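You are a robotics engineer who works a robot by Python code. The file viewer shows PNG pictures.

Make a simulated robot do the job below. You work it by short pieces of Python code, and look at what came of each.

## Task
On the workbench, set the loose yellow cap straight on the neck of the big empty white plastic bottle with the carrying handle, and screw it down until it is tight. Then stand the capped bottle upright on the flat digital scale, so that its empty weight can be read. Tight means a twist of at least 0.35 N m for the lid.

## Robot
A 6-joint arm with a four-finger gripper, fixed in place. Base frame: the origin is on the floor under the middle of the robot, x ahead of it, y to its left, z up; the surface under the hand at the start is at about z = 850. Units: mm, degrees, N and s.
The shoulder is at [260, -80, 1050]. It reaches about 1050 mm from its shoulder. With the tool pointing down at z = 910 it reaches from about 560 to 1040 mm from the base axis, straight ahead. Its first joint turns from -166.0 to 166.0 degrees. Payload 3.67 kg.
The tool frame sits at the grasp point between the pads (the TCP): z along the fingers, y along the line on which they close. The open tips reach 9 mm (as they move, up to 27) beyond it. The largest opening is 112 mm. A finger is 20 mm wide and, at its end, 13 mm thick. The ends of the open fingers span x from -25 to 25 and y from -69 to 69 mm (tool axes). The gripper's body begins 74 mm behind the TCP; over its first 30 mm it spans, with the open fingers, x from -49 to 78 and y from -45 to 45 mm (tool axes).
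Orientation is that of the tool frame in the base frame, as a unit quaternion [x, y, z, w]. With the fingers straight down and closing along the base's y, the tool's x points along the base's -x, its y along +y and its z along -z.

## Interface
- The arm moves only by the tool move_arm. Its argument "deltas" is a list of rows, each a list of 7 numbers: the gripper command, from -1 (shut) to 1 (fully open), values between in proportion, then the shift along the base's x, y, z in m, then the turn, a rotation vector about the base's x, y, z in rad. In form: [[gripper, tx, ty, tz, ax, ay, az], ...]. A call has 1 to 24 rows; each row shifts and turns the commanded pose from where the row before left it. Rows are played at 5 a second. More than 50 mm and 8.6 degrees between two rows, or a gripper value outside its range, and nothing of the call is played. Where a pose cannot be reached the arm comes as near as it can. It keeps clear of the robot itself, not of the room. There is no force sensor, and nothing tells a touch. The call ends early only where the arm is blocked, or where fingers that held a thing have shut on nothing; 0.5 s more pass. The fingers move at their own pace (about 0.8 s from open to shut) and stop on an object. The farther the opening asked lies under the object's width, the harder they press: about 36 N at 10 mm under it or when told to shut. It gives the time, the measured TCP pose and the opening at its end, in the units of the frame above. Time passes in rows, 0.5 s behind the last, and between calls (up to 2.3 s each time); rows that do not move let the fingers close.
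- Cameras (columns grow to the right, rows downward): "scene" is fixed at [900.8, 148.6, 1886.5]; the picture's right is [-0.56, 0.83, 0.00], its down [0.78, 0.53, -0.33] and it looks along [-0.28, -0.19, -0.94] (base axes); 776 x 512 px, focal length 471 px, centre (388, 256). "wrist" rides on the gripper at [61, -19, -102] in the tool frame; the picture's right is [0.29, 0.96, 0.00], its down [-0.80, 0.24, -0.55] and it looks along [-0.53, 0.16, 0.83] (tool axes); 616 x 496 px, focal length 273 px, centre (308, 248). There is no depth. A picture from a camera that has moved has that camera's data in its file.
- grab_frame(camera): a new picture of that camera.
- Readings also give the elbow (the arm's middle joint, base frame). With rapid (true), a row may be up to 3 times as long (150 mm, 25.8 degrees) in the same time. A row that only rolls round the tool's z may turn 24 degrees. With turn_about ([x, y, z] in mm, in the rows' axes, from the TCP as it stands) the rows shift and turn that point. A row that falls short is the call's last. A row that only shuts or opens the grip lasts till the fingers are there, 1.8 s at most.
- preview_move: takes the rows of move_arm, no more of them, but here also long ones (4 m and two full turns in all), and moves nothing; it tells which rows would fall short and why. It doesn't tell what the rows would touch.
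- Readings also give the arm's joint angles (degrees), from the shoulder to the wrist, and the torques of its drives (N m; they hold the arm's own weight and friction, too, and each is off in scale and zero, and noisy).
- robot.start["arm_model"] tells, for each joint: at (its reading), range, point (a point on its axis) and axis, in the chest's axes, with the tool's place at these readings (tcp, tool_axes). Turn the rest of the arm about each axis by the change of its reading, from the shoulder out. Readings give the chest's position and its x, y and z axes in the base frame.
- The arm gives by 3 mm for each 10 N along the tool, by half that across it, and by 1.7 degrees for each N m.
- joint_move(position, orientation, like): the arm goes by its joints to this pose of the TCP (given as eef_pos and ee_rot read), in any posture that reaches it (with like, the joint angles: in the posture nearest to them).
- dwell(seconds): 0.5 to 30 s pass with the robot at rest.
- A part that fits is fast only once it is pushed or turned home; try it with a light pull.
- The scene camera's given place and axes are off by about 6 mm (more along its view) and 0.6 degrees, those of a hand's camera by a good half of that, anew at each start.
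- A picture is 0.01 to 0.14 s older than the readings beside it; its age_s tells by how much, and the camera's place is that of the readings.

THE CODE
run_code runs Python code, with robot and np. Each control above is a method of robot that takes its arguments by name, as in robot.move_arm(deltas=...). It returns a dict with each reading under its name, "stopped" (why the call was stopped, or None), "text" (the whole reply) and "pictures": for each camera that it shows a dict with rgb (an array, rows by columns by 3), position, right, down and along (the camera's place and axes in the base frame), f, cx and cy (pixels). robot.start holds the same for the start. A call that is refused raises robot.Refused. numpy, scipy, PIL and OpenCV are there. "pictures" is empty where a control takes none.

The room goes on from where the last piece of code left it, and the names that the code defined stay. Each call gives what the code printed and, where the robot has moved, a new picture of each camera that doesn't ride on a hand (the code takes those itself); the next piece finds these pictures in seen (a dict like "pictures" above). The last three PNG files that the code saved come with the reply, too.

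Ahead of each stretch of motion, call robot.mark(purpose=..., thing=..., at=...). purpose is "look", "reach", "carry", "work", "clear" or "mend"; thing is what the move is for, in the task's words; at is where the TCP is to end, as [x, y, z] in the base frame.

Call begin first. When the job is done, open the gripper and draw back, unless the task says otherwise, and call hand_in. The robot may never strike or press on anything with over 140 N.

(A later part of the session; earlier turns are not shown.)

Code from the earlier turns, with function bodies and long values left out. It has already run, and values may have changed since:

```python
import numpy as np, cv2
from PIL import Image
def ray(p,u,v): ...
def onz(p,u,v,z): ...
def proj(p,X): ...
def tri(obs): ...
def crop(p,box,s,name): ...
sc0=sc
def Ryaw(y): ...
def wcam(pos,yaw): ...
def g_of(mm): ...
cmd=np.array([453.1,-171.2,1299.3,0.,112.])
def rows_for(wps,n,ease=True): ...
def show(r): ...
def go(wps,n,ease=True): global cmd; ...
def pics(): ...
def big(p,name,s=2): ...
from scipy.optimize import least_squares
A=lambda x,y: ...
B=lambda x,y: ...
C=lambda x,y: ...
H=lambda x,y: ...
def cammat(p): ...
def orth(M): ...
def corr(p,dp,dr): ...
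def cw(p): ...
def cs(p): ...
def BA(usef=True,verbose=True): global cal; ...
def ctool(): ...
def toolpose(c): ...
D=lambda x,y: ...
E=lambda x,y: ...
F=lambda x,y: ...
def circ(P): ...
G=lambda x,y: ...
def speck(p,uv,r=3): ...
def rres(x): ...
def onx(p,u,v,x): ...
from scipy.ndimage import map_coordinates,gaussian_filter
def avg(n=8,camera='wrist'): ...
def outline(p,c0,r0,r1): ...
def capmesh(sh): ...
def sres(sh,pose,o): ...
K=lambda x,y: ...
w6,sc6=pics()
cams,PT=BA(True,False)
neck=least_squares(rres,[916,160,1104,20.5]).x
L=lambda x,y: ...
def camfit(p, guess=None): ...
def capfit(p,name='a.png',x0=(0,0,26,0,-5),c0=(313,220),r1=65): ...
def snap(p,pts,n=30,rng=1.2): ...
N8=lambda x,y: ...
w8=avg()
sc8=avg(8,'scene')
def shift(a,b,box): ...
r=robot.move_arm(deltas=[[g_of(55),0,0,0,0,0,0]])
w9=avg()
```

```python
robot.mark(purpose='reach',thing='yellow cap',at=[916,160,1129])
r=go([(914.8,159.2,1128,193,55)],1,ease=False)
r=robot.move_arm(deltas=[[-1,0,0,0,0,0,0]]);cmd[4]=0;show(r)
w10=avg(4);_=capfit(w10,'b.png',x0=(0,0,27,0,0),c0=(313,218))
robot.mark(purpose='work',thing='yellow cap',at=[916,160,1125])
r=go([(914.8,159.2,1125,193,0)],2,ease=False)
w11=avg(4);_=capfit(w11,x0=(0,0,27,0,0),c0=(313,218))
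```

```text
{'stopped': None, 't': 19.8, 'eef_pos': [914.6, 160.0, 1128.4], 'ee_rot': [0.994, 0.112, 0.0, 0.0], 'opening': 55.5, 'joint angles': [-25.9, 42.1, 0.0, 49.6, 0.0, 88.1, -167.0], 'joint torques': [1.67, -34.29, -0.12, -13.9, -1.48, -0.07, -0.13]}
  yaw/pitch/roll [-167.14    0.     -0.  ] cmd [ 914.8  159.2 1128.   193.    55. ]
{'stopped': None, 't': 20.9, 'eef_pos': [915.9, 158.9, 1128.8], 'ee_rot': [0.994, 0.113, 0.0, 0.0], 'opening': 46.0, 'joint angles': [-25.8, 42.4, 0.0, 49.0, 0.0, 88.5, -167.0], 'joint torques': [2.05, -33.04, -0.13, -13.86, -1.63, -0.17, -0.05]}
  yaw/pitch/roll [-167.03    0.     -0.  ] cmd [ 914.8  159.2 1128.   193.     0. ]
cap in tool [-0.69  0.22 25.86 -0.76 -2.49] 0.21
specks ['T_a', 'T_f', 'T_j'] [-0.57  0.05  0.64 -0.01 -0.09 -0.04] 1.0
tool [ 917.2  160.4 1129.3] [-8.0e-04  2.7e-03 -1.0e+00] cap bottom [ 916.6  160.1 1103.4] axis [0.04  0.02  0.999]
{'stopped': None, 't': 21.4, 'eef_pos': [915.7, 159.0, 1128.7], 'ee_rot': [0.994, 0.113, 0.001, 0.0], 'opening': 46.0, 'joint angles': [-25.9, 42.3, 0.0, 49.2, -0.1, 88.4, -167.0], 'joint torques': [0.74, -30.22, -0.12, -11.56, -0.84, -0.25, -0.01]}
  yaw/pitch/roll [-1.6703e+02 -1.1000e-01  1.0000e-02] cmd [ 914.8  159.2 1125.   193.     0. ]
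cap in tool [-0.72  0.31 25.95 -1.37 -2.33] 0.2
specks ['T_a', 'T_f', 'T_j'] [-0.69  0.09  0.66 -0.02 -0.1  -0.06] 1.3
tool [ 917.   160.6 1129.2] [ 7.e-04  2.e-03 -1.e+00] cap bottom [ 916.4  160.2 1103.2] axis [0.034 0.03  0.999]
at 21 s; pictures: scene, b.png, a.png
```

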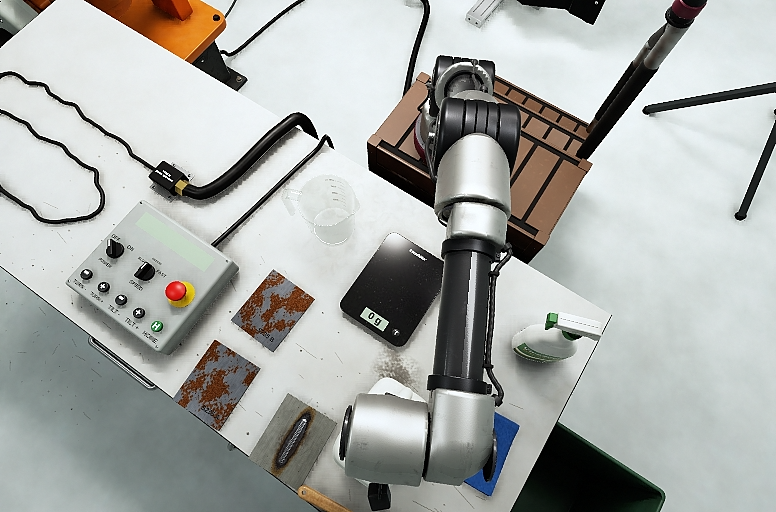

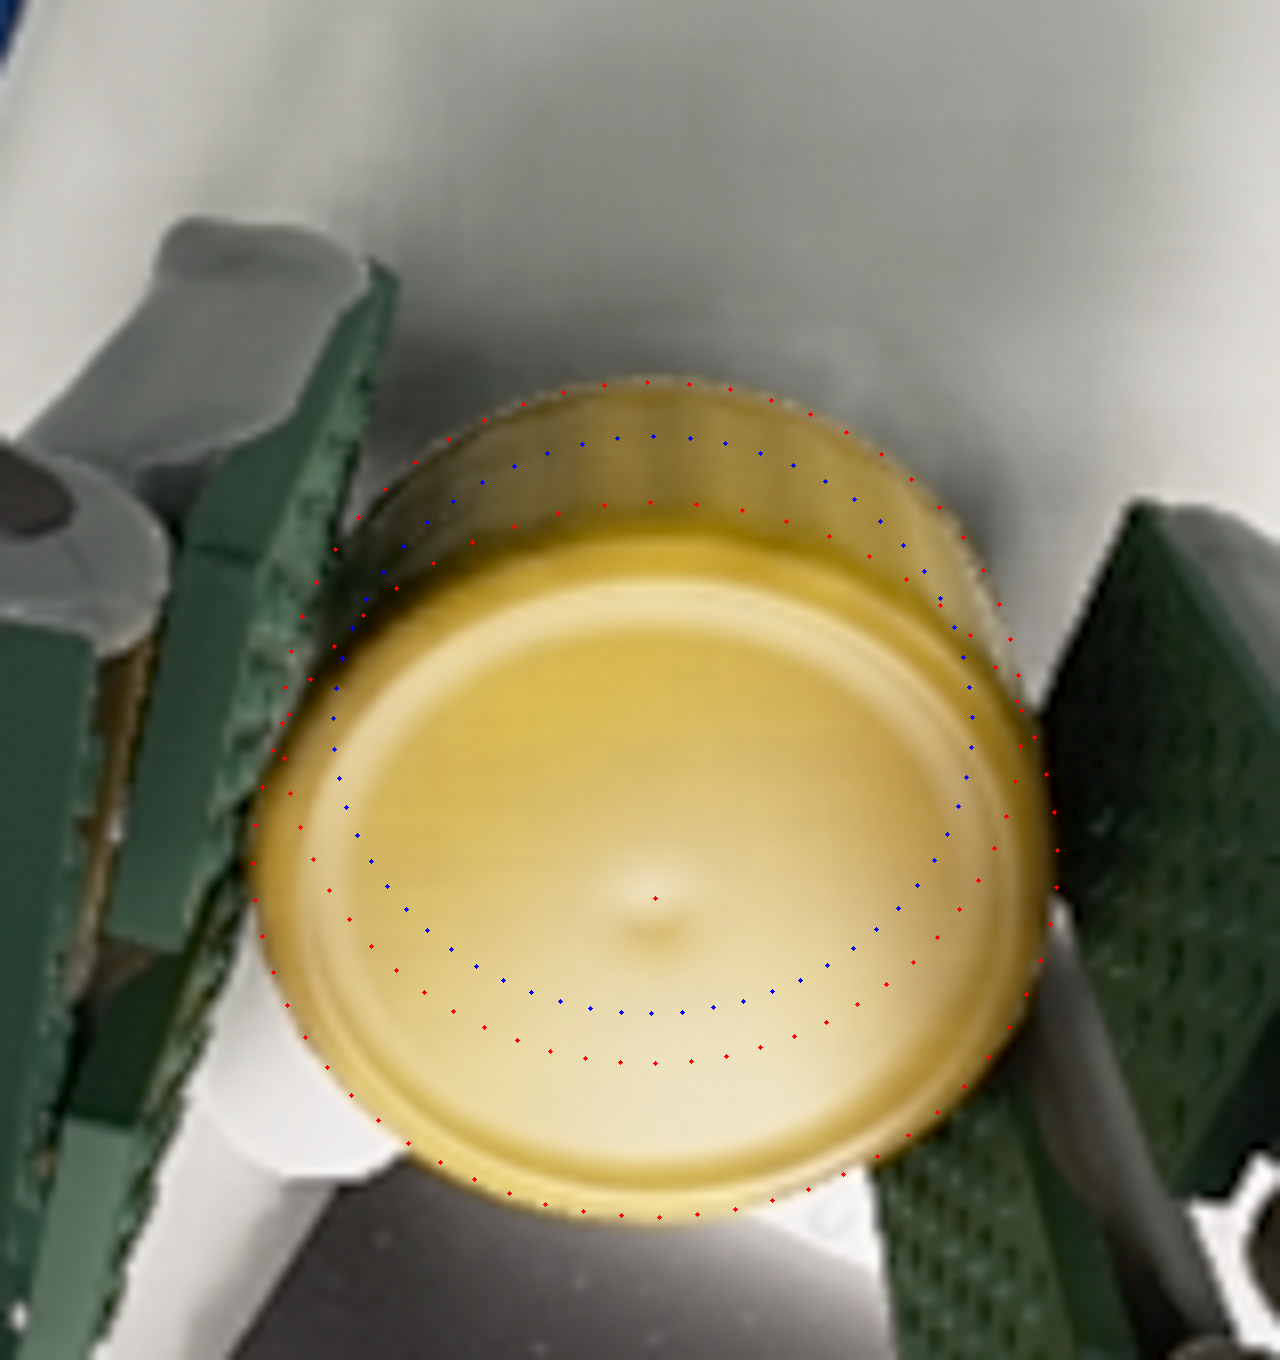

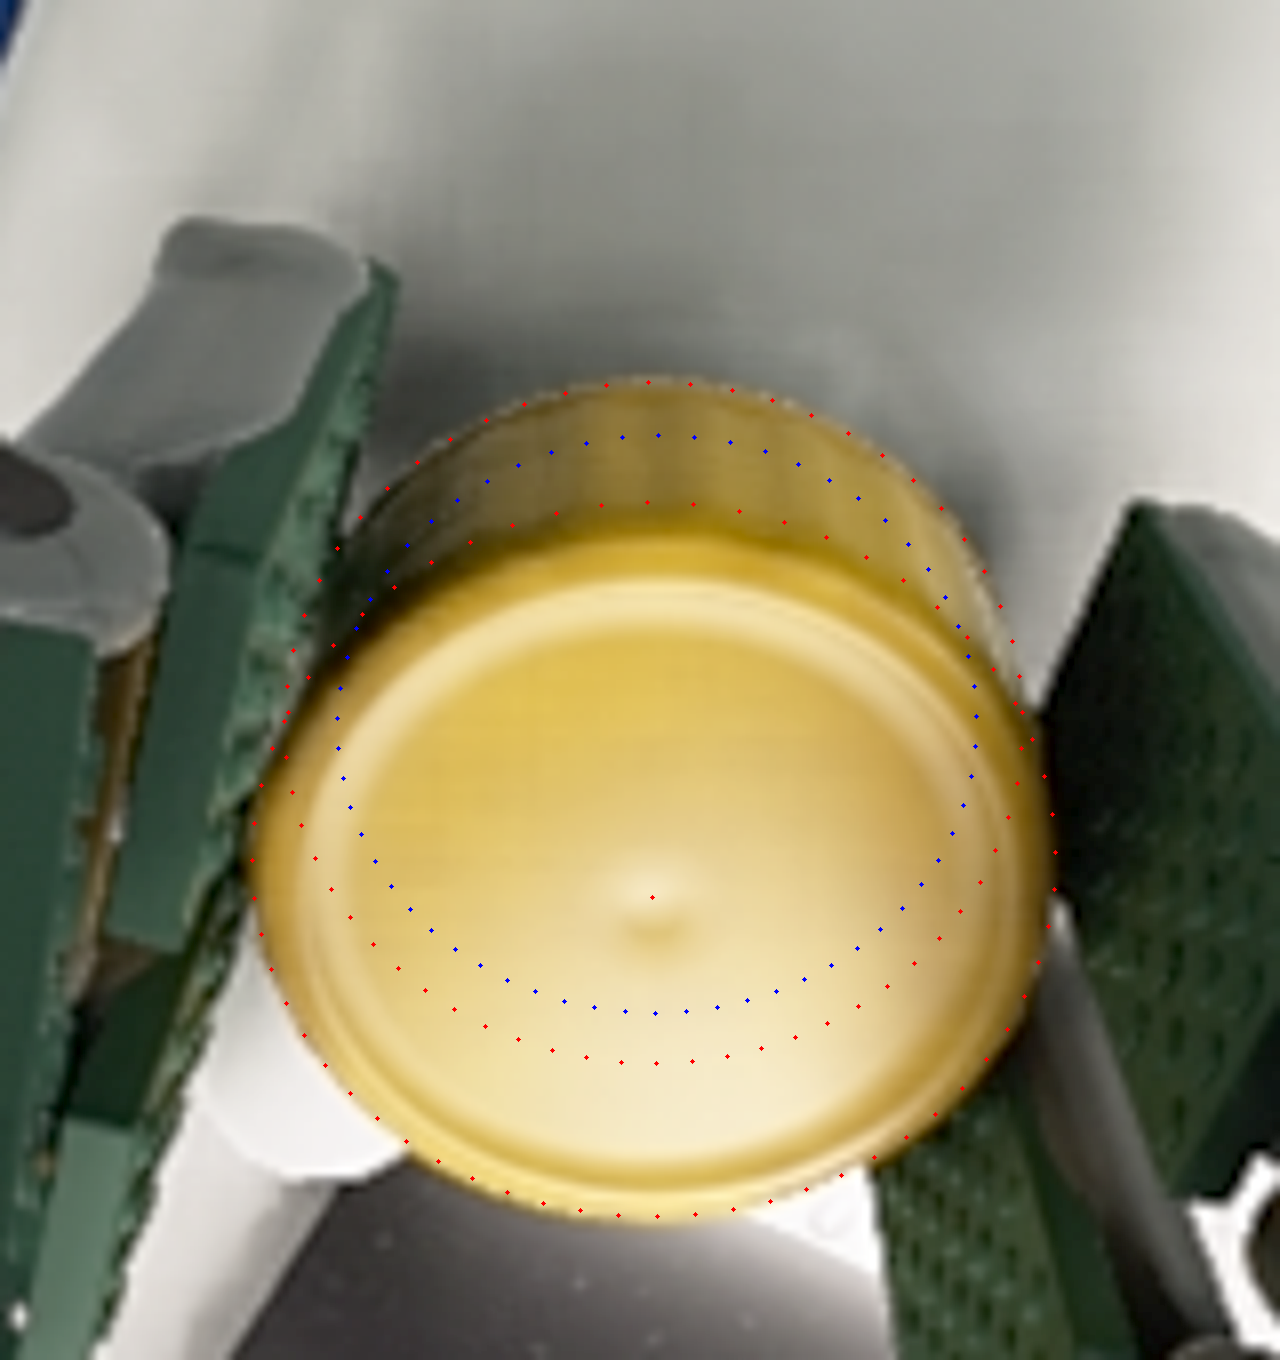

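```python
def status(name='a.png'):
    w_=avg(3);s_=avg(3,'scene')
    c=camfit(w_);print('tool',toolpose(c)[0].round(1))
    print('bottle shift',shift(sc0,s_,(378,374,396,383)))
    M=Image.new('RGB',(1232+720,992));M.paste(Image.fromarray(w_['rgb']).resize((1232,992),Image.BICUBIC),(0,0))
    M.paste(Image.fromarray(s_['rgb']).crop((320,355,440,512)).resize((720,942),Image.BICUBIC),(1232,0));M.save(name)
    return w_,s_
r=go([(914.5,159.2,1123,103,0)],11,ease=False)
w12,s12=status()
```

```text
{'stopped': None, 't': 24.2, 'eef_pos': [914.9, 162.0, 1127.6], 'ee_rot': [0.784, -0.621, 0.001, 0.001], 'opening': 46.0, 'joint angles': [-25.9, 42.3, 0.0, 49.3, -0.2, 88.4, -77.3], 'joint torques': [0.17, -30.01, -0.15, -11.98, -0.31, -0.14, 0.03]}
  yaw/pitch/roll [ 1.0324e+02 -2.0000e-02 -1.6000e-01] cmd [ 914.5  159.2 1123.   103.     0. ]
specks ['T_c', 'T_d', 'T_e'] [-0.55  0.74  0.32 -0.07  0.   -0.04] 1.5
tool [ 916.3  159.5 1128. ]
bottle shift [ 0.34 -0.57]
at 24 s; pictures: scene, a.png
```

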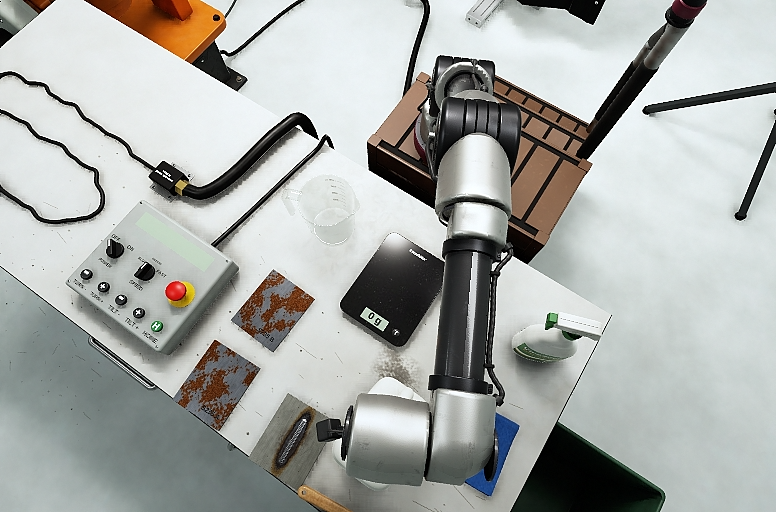

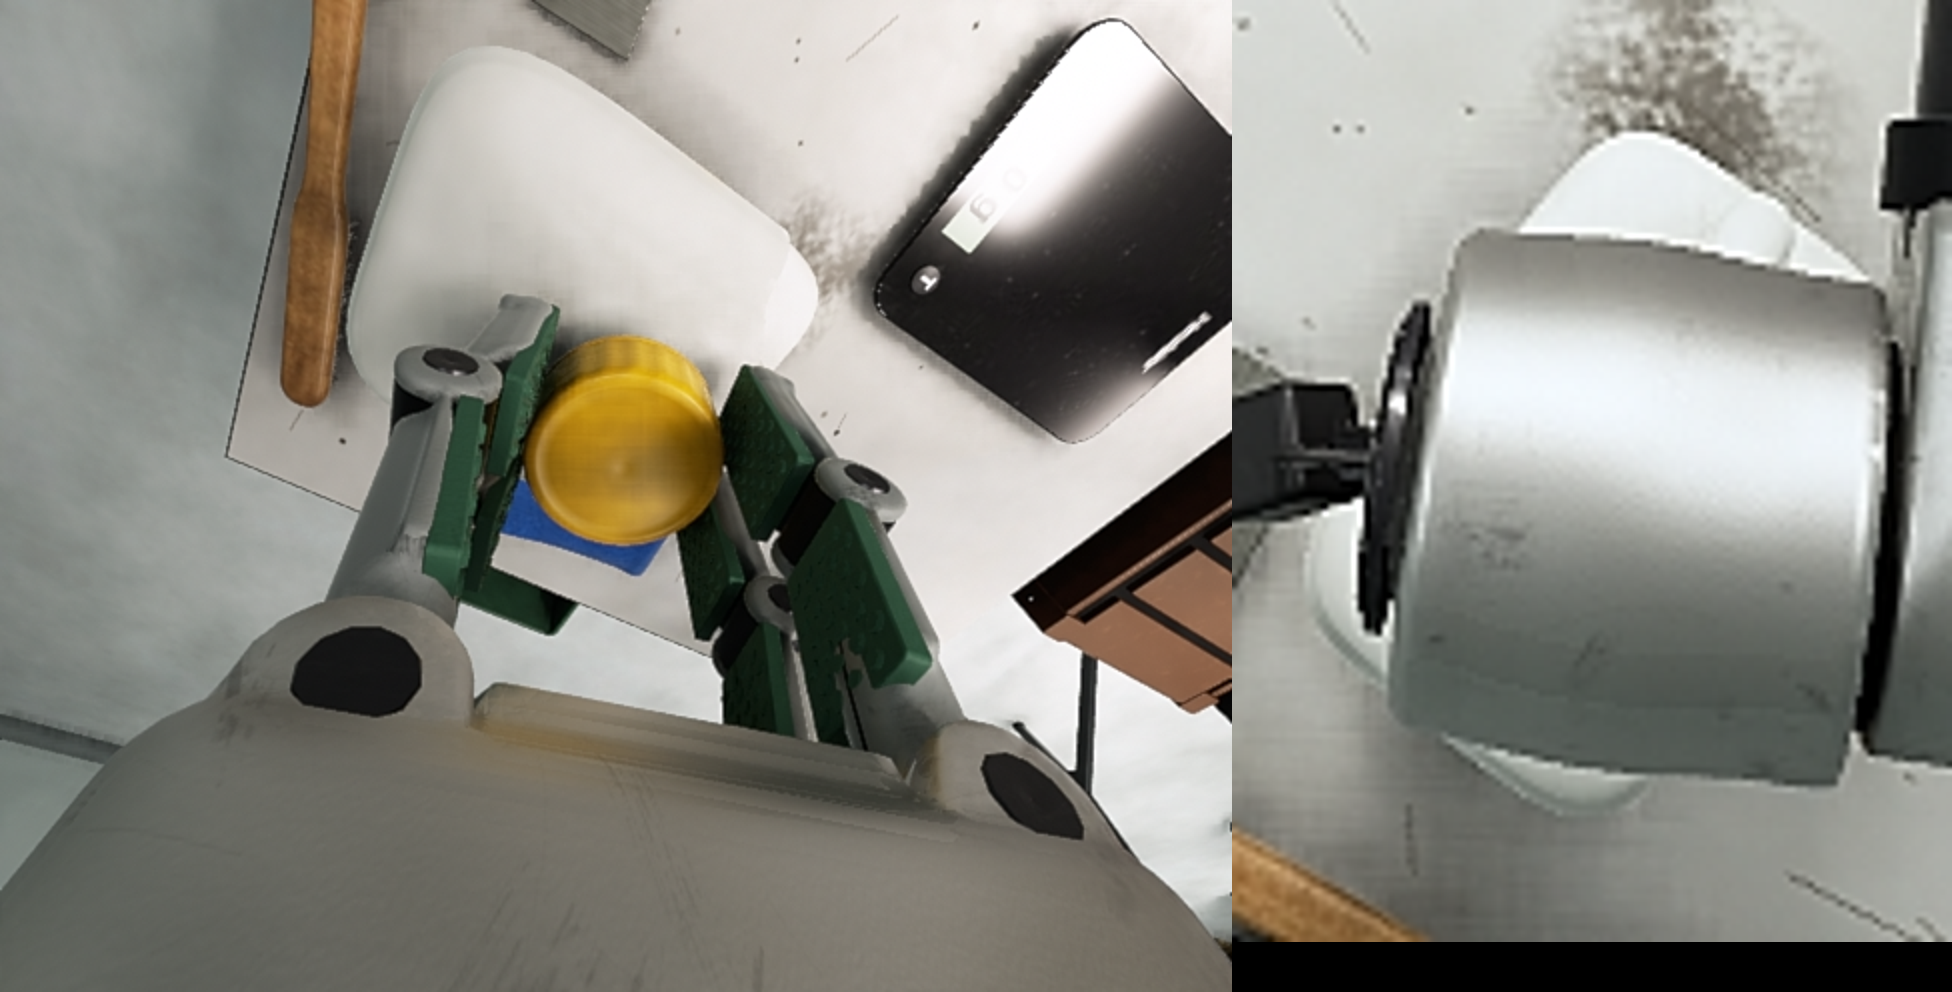

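```python
robot.mark(purpose='work',thing='yellow cap',at=[916,160,1124])
r=go([(914.6,159.0,1117.5,-32,0)],16,ease=False)
w13,s13=status()
```

```text
{'stopped': None, 't': 27.7, 'eef_pos': [914.5, 158.7, 1125.8], 'ee_rot': [0.273, 0.962, 0.001, 0.001], 'opening': 46.0, 'joint angles': [-25.8, 42.0, 0.0, 50.1, 0.0, 87.7, 57.5], 'joint torques': [0.88, -23.78, -0.03, -8.23, -0.09, 0.14, -0.13]}
  yaw/pitch/roll [-31.69  -0.14   0.08] cmd [ 914.6  159.  1117.5  -32.     0. ]
specks ['T_a', 'T_b', 'T_c', 'T_d'] [-0.99 -0.07 -0.38  0.02  0.04 -0.29] 4.7
tool [ 914.8  158.7 1126. ]
bottle shift [ 1.54 -1.04]
at 28 s; pictures: scene, a.png
```

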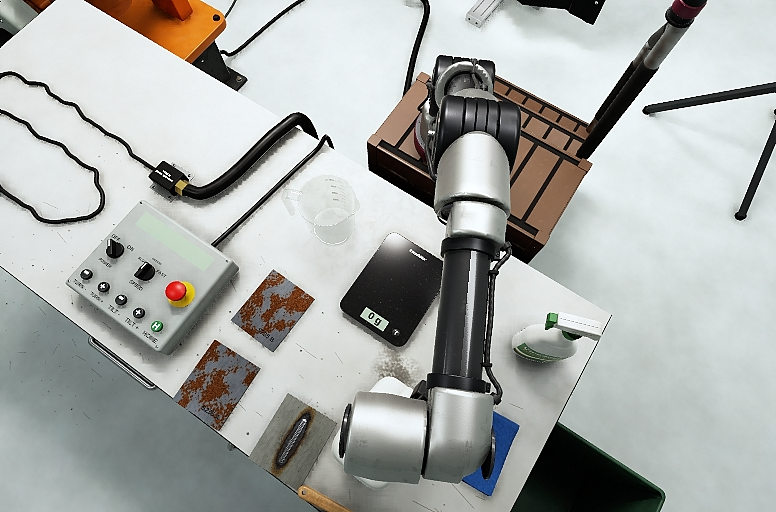

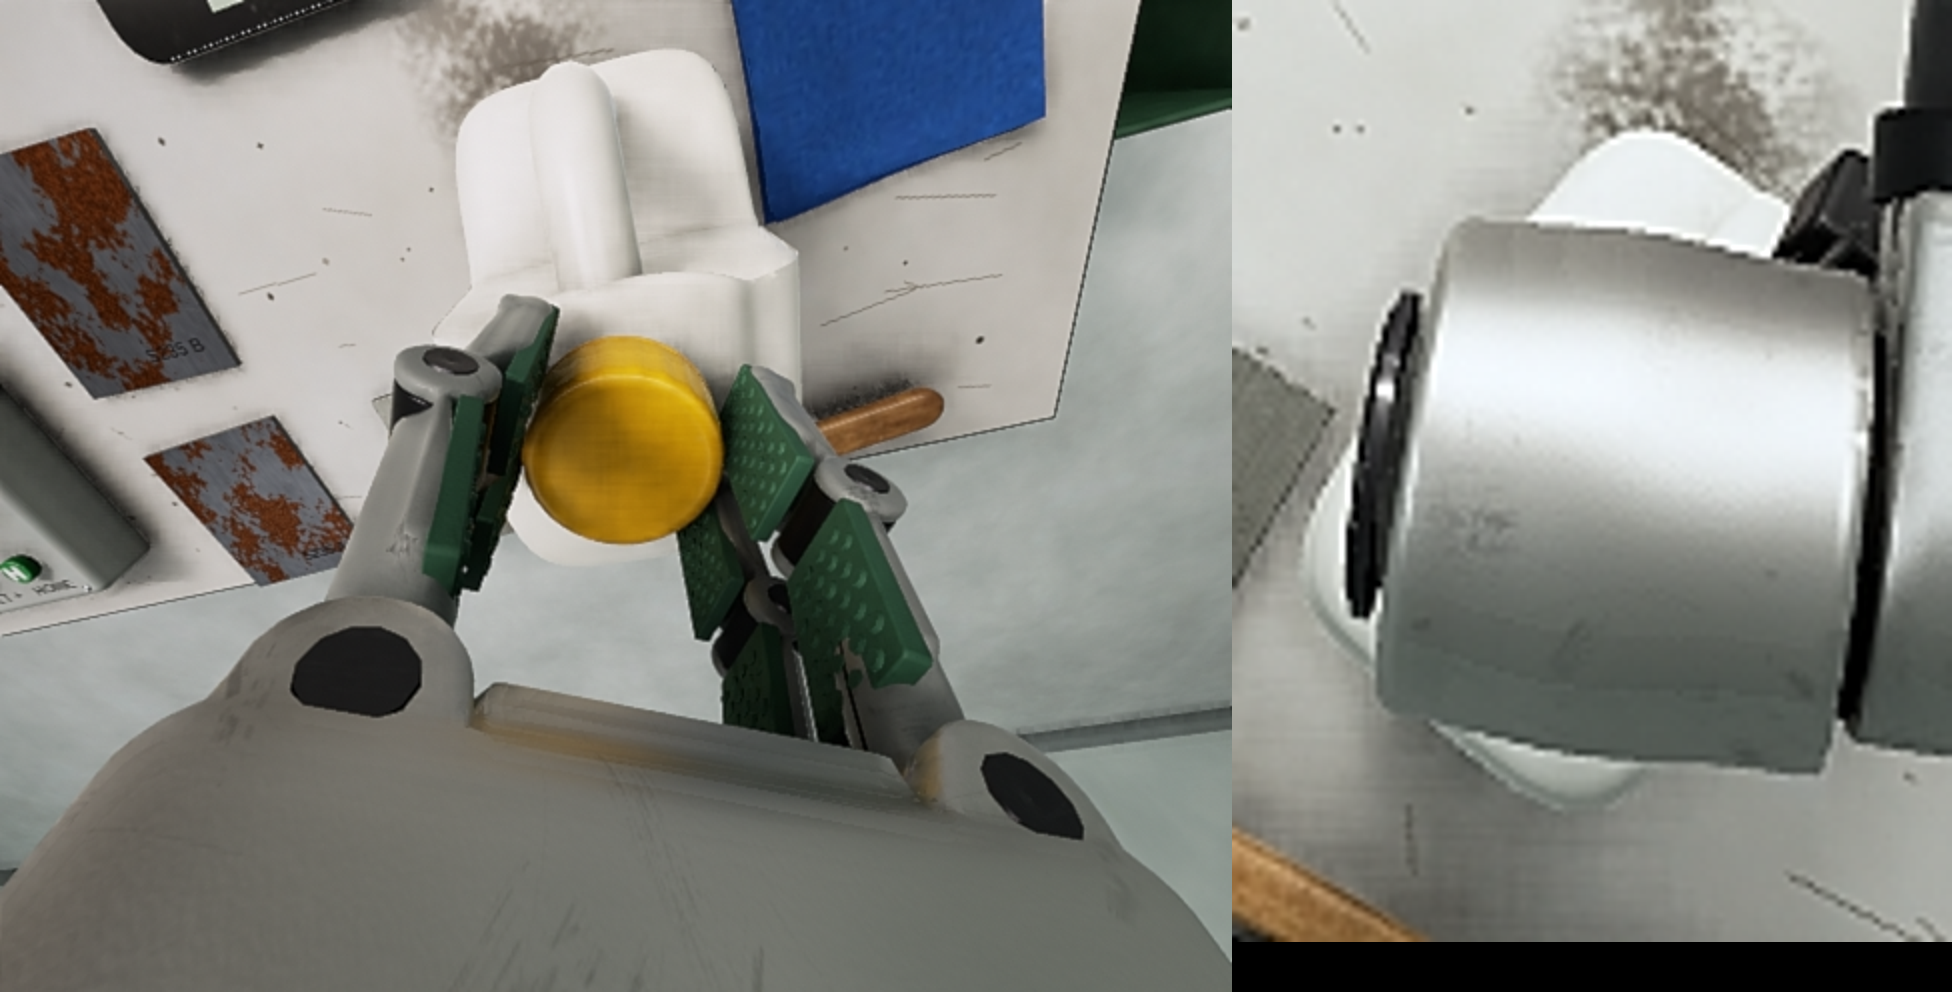

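```python
r=go([(914.8,159.0,1115.5,-87,0)],7,ease=False)
w14,s14=status()
a=robot.grab_frame(camera='wrist');print({k:v for k,v in a.items() if k!='pictures'})
```

```text
{'stopped': None, 't': 29.5, 'eef_pos': [916.0, 160.3, 1123.0], 'ee_rot': [0.684, 0.73, 0.002, 0.0], 'opening': 46.0, 'joint angles': [-25.8, 42.2, 0.0, 49.9, 0.0, 87.8, 112.2], 'joint torques': [2.49, -20.9, -0.1, -6.25, -0.03, -0.3, 0.38]}
  yaw/pitch/roll [-86.27  -0.16   0.17] cmd [ 914.8  159.  1115.5  -87.     0. ]
specks ['T_g', 'T_h', 'T_j'] [-0.56 -0.28  0.05  0.02 -0.04 -0.05] 0.9
tool [ 915.1  161.1 1126.2]
bottle shift [0.88 0.89]
{'stopped': None, 'text': 'taken', 'taken': ''}
at 29 s; pictures: scene, a.png
```

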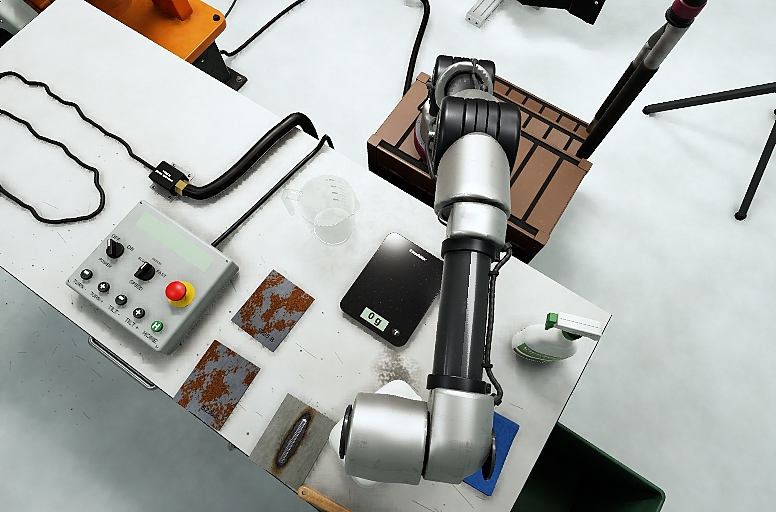

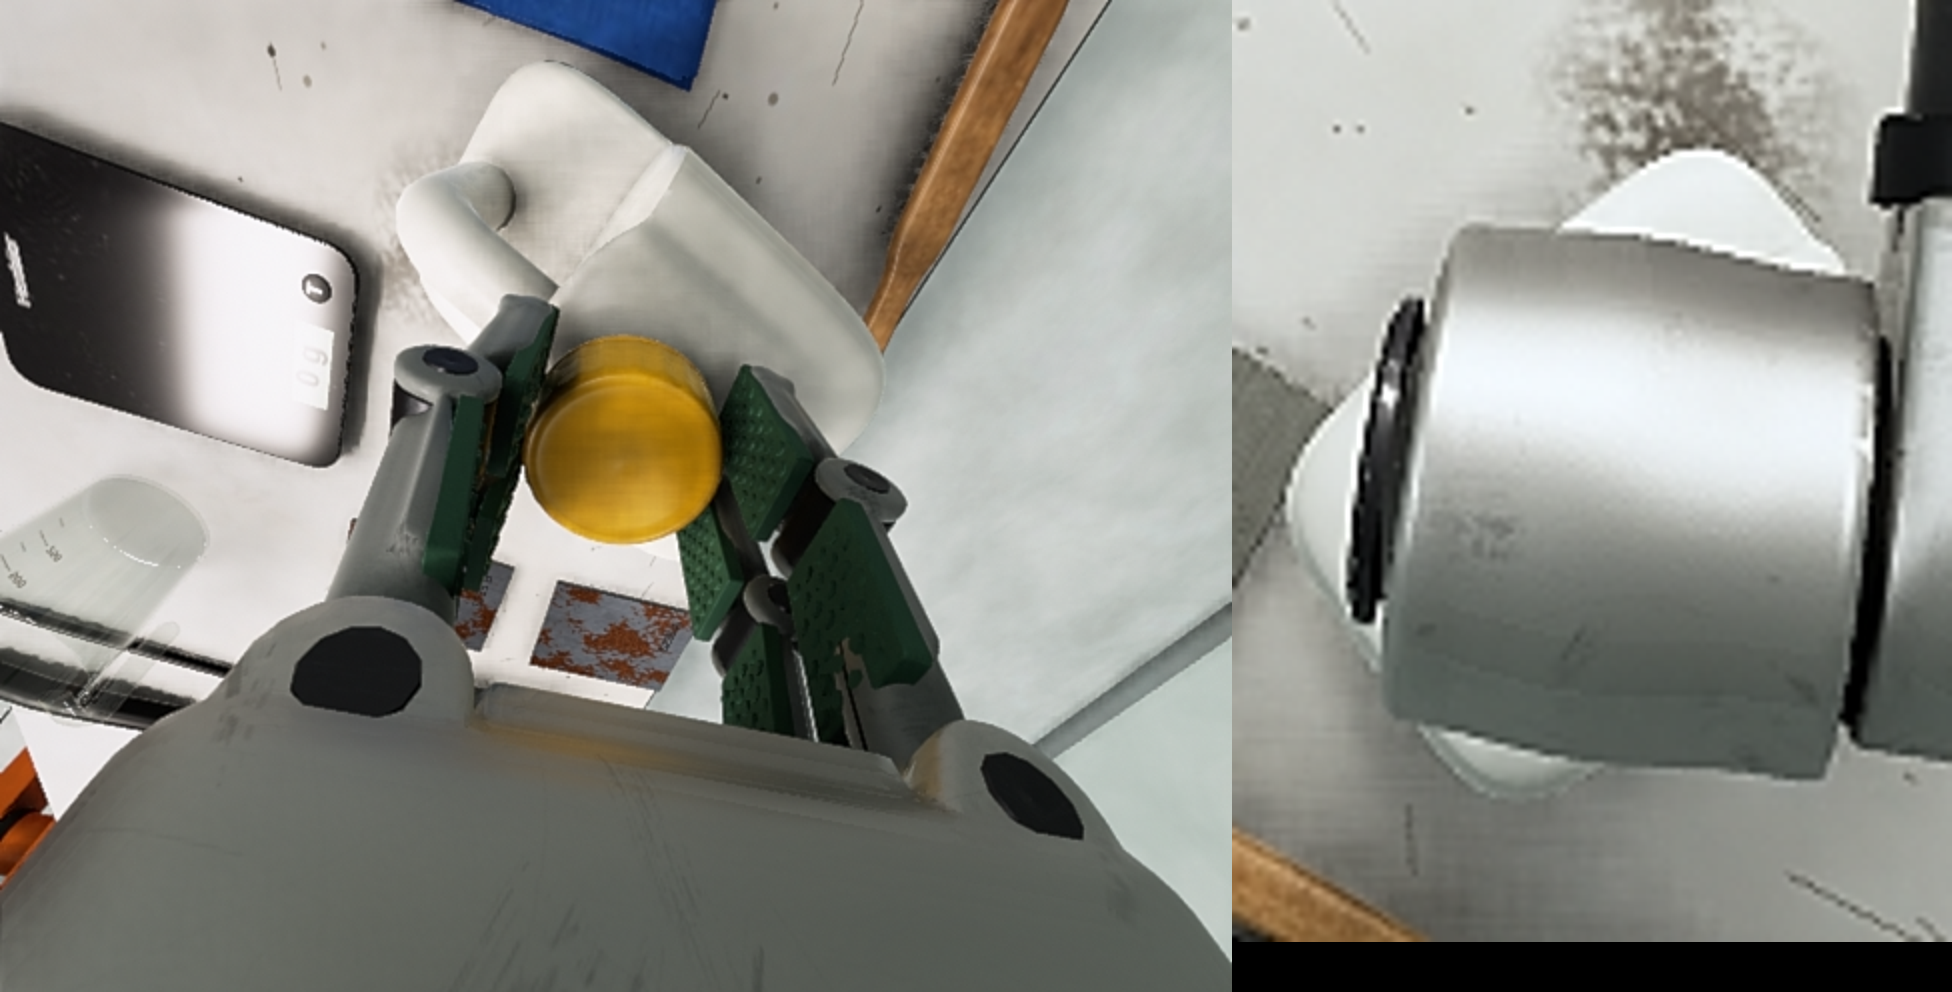

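```python
r=go([(915.2,159.3,1109,-87,0)],3,ease=False)
w15=avg(3)
print('cap slip px',shift(w14,w15,(290,262,335,278)))
if abs(shift(w14,w15,(290,262,335,278))[1])<2:
    r=go([(915.2,159.3,1108.8,-97,0)],4,ease=False)
w16,s16=status()
print('cap slip px',shift(w14,w16,(290,262,335,278)))
```

```text
{'stopped': None, 't': 30.3, 'eef_pos': [915.9, 160.0, 1122.9], 'ee_rot': [0.685, 0.729, 0.002, 0.0], 'opening': 46.0, 'joint angles': [-25.8, 42.2, 0.0, 50.0, 0.1, 87.6, 112.2], 'joint torques': [3.76, -10.75, -0.01, -1.26, 0.53, 0.26, 0.34]}
  yaw/pitch/roll [-86.44  -0.16   0.17] cmd [ 915.2  159.3 1109.   -87.     0. ]
cap slip px [ 0.01 -0.  ]
{'stopped': None, 't': 31.5, 'eef_pos': [914.7, 158.7, 1124.3], 'ee_rot': [0.742, 0.67, 0.001, 0.001], 'opening': 46.0, 'joint angles': [-25.8, 42.3, 0.0, 49.8, 0.0, 87.7, 121.6], 'joint torques': [1.46, -10.21, -0.25, -1.47, 1.04, -1.35, 0.64]}
  yaw/pitch/roll [-9.584e+01 -1.600e-01 -1.000e-02] cmd [ 915.2  159.3 1108.8  -97.     0. ]
specks ['T_a', 'T_g', 'T_h', 'T_j'] [-0.72 -0.11  0.62 -0.03  0.01 -0.22] 2.9
tool [ 915.3  160.3 1126.1]
bottle shift [0.82 0.98]
cap slip px [0.13 0.01]
at 31 s; pictures: scene, a.png
```

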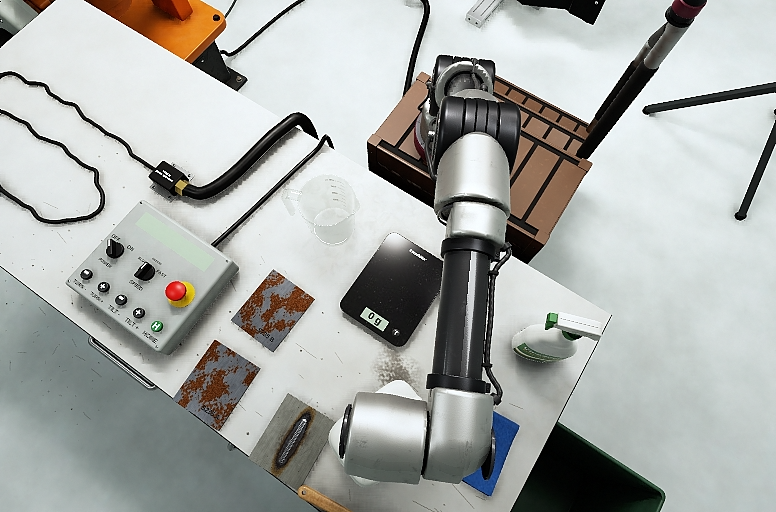

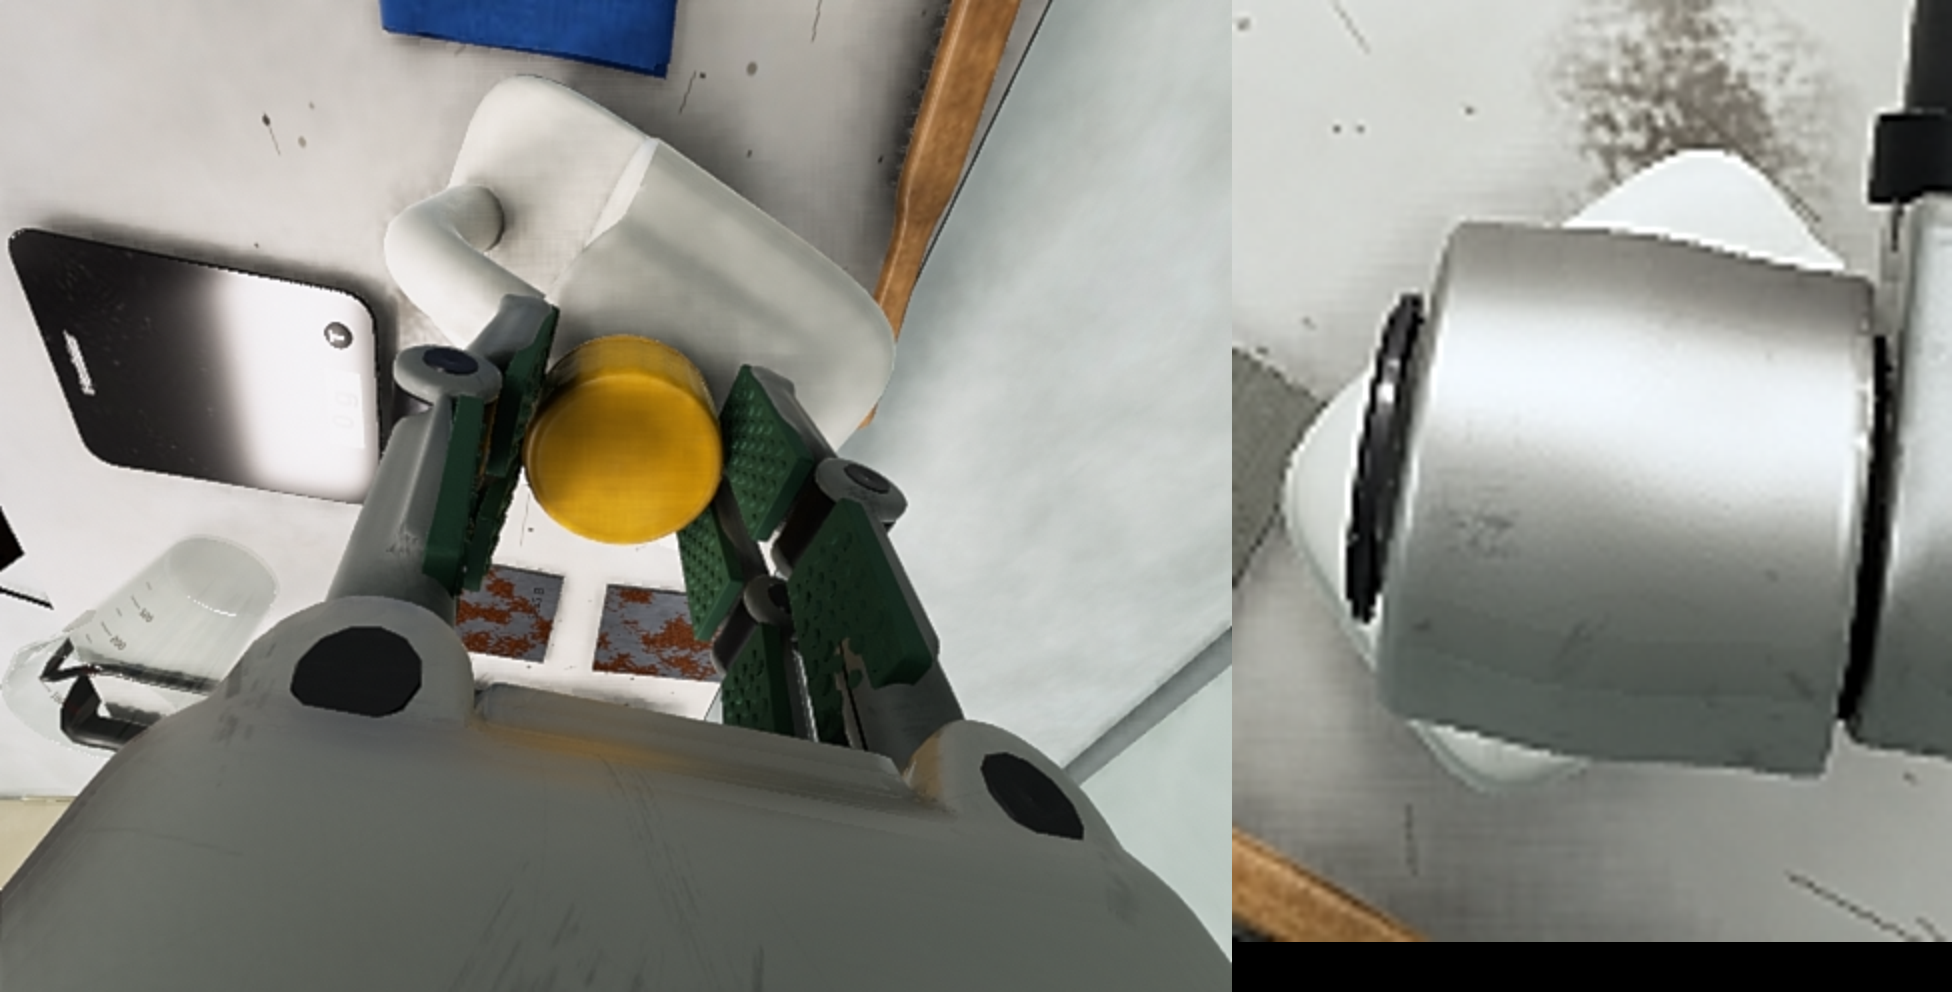

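```python
c16=camfit(w16);p16=toolpose(c16)[0]
a=onz(c16,*H(655,139),1051.5);print('sh1 now',a.round(1),np.degrees(np.arctan2(*(a-p16)[[1,0]])),'was',np.degrees(np.arctan2(*(PT['sh1']-neck[:3])[[1,0]])))
e=[onz(c16,*H(*q),1045) for q in ((670,150),(845,272))];print('side dir',np.degrees(np.arctan2(*(e[1]-e[0])[[1,0]])))
S=lambda x,y:(320+x/8,220+y/8);cS=cams['s']
print(PT['logo'],PT['tare'],tri([(cS,*A(995,433)),(c16,*H(337,335)),(camfit(w12),*H(926,280))]))
for nm,qs in {'-y edge':[(520,155),(185,615)],'-x edge':[(650,115),(1010,345)],'+y edge':[(1030,465),(700,970)],'+x edge':[(200,745),(580,1000)],'display':[(370,695),(555,818),(507,892),(318,768)],'tare':[(607,900),(622,872)]}.items():
    print(nm,[onz(cS,*S(*q),870)[:2].round(1).tolist() for q in qs])
S2=lambda x,y:(270+x/6,320+y/6)
for z in (860,1000,1040): print(z,'+x end',onz(cS,*S2(510,950),z).round(1),'-x end',onz(cS,*S2(780,385),z).round(1))
print('base in w0',[onz(cams['w0'],*B(*q),853).round(1).tolist() for q in ((1080,805),(1180,832),(960,845),(890,960))])
print('base in w1',[onz(cams['w1'],*C(*q),853).round(1).tolist() for q in ((210,925),(560,1005),(650,1055),(678,1110))])
```

```text
specks ['T_a', 'T_g', 'T_h', 'T_j'] [-0.72 -0.11  0.62 -0.03  0.01 -0.22] 2.9
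sh1 now [ 911.7  222.4 1051.5] 93.31590945227437 was 111.87706058211255
side dir -18.37290936060804
specks ['T_c', 'T_d', 'T_e'] [-0.55  0.74  0.32 -0.07  0.   -0.04] 1.5
[566.81171702  19.04762484 869.41471936] [741.34345595  74.288976   871.28719866] (array([740.5,  74.2, 865.7]), [0.5, 0.2, 0.4])
-y edge [[577.4, -63.2], [740.5, -64.6]]
-x edge [[546.4, -39.0], [548.4, 83.1]]
+y edge [[575.3, 105.9], [743.7, 105.3]]
+x edge [[767.8, -40.3], [768.0, 83.1]]
display [[730.8, -9.8], [731.1, 50.7], [754.8, 51.0], [755.2, -10.2]]
tare [[741.8, 74.5], [733.3, 73.7]]
860 +x end [1024.2  164.1  860. ] -x end [825.7 140.1 860. ]
1000 +x end [1006.9  162.2 1000. ] -x end [ 835.9  141.4 1000. ]
1040 +x end [1002.   161.6 1040. ] -x end [ 838.7  141.8 1040. ]
base in w0 [[834.1, 146.1, 853.0], [836.2, 197.3, 853.0], [873.2, 103.8, 853.0], [955.3, 101.4, 853.0]]
base in w1 [[943.4, 103.2, 853.0], [866.4, 103.7, 853.0], [843.2, 112.7, 853.0], [832.3, 128.2, 853.0]]
at 31 s; pictures: none, as the robot has not moved
```

```python
robot.mark(purpose='carry',thing='capped white plastic bottle',at=[641,19,1144])
r=go([(914.6,159.2,1123,-96,0),(914,159,1160,-96,0)],7)
w17,s17=status()
print('bottle in hand shift',shift(w16,w17,(318,62,338,82)))
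```

```text
{'stopped': None, 't': 33.1, 'eef_pos': [913.6, 158.7, 1160.9], 'ee_rot': [0.743, 0.669, -0.001, 0.0], 'opening': 46.0, 'joint angles': [-25.8, 43.0, 0.0, 42.8, 0.0, 94.2, 121.8], 'joint torques': [1.63, -36.61, -0.28, -15.37, -1.7, 0.01, -0.09]}
  yaw/pitch/roll [-9.6e+01  9.0e-02 -8.0e-02] cmd [ 914.  159. 1160.  -96.    0.]
specks ['T_g', 'T_h', 'T_j'] [ 0.31 -1.35  0.12  0.1   0.04  0.04] 1.7
tool [ 914.9  159.7 1161.3]
bottle shift [0.33 0.49]
bottle in hand shift [ 0.14 -0.04]
at 33 s; pictures: scene, a.png
```

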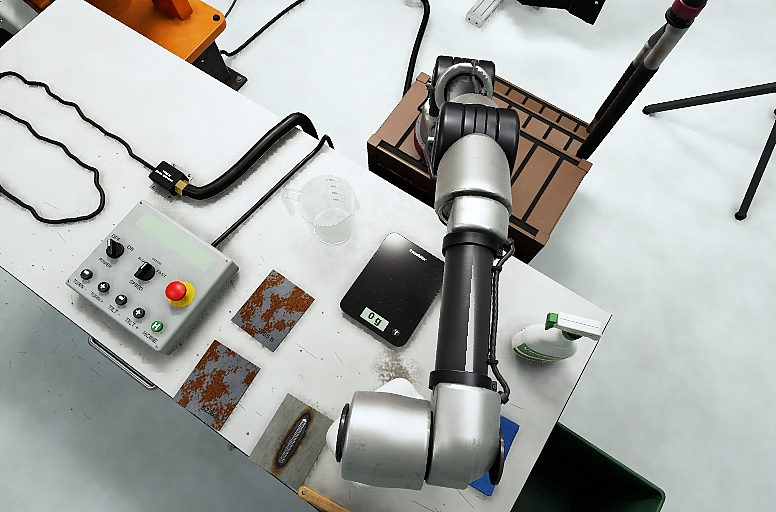

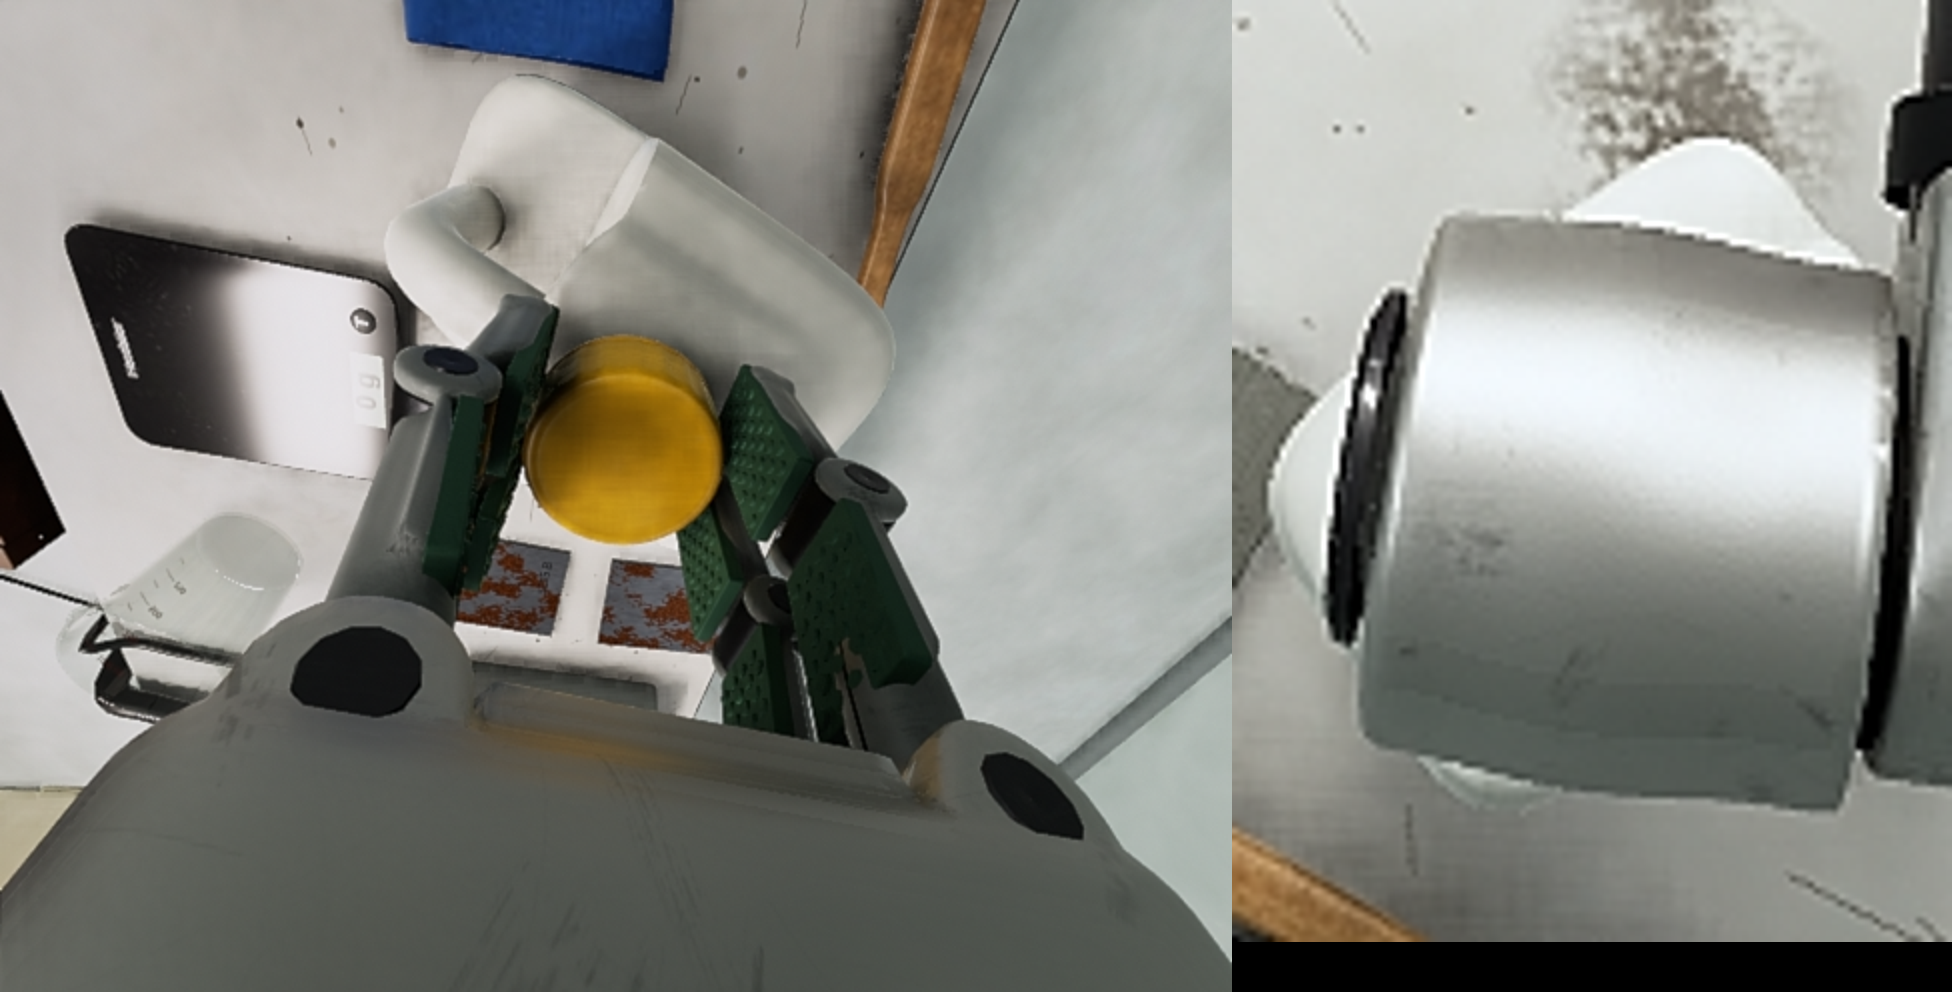

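```python
r=go([(865,134,1184,-93,0),(690,45,1182,-80,0),(642,20.5,1163,-78,0),(641,20,1149,-78,0)],16)
w18,s18=pics();big(w18,'w.png');crop(s18,(290,170,490,370),6,'a.png')
print('bottle in hand shift',shift(w16,w18,(318,62,338,82)))
```

```text
{'stopped': None, 't': 36.8, 'eef_pos': [641.4, 20.2, 1152.1], 'ee_rot': [0.632, 0.775, -0.001, -0.001], 'opening': 46.0, 'joint angles': [-24.8, -3.0, 0.0, 112.2, 0.1, 70.9, 103.0], 'joint torques': [1.03, -14.4, -0.06, -15.26, -1.69, -0.07, -0.01]}
  yaw/pitch/roll [-7.839e+01  1.600e-01 -2.000e-02] cmd [ 641.   20. 1149.  -78.    0.]
bottle in hand shift [ 0.85 -0.24]
at 37 s; pictures: scene, w.png, a.png
```

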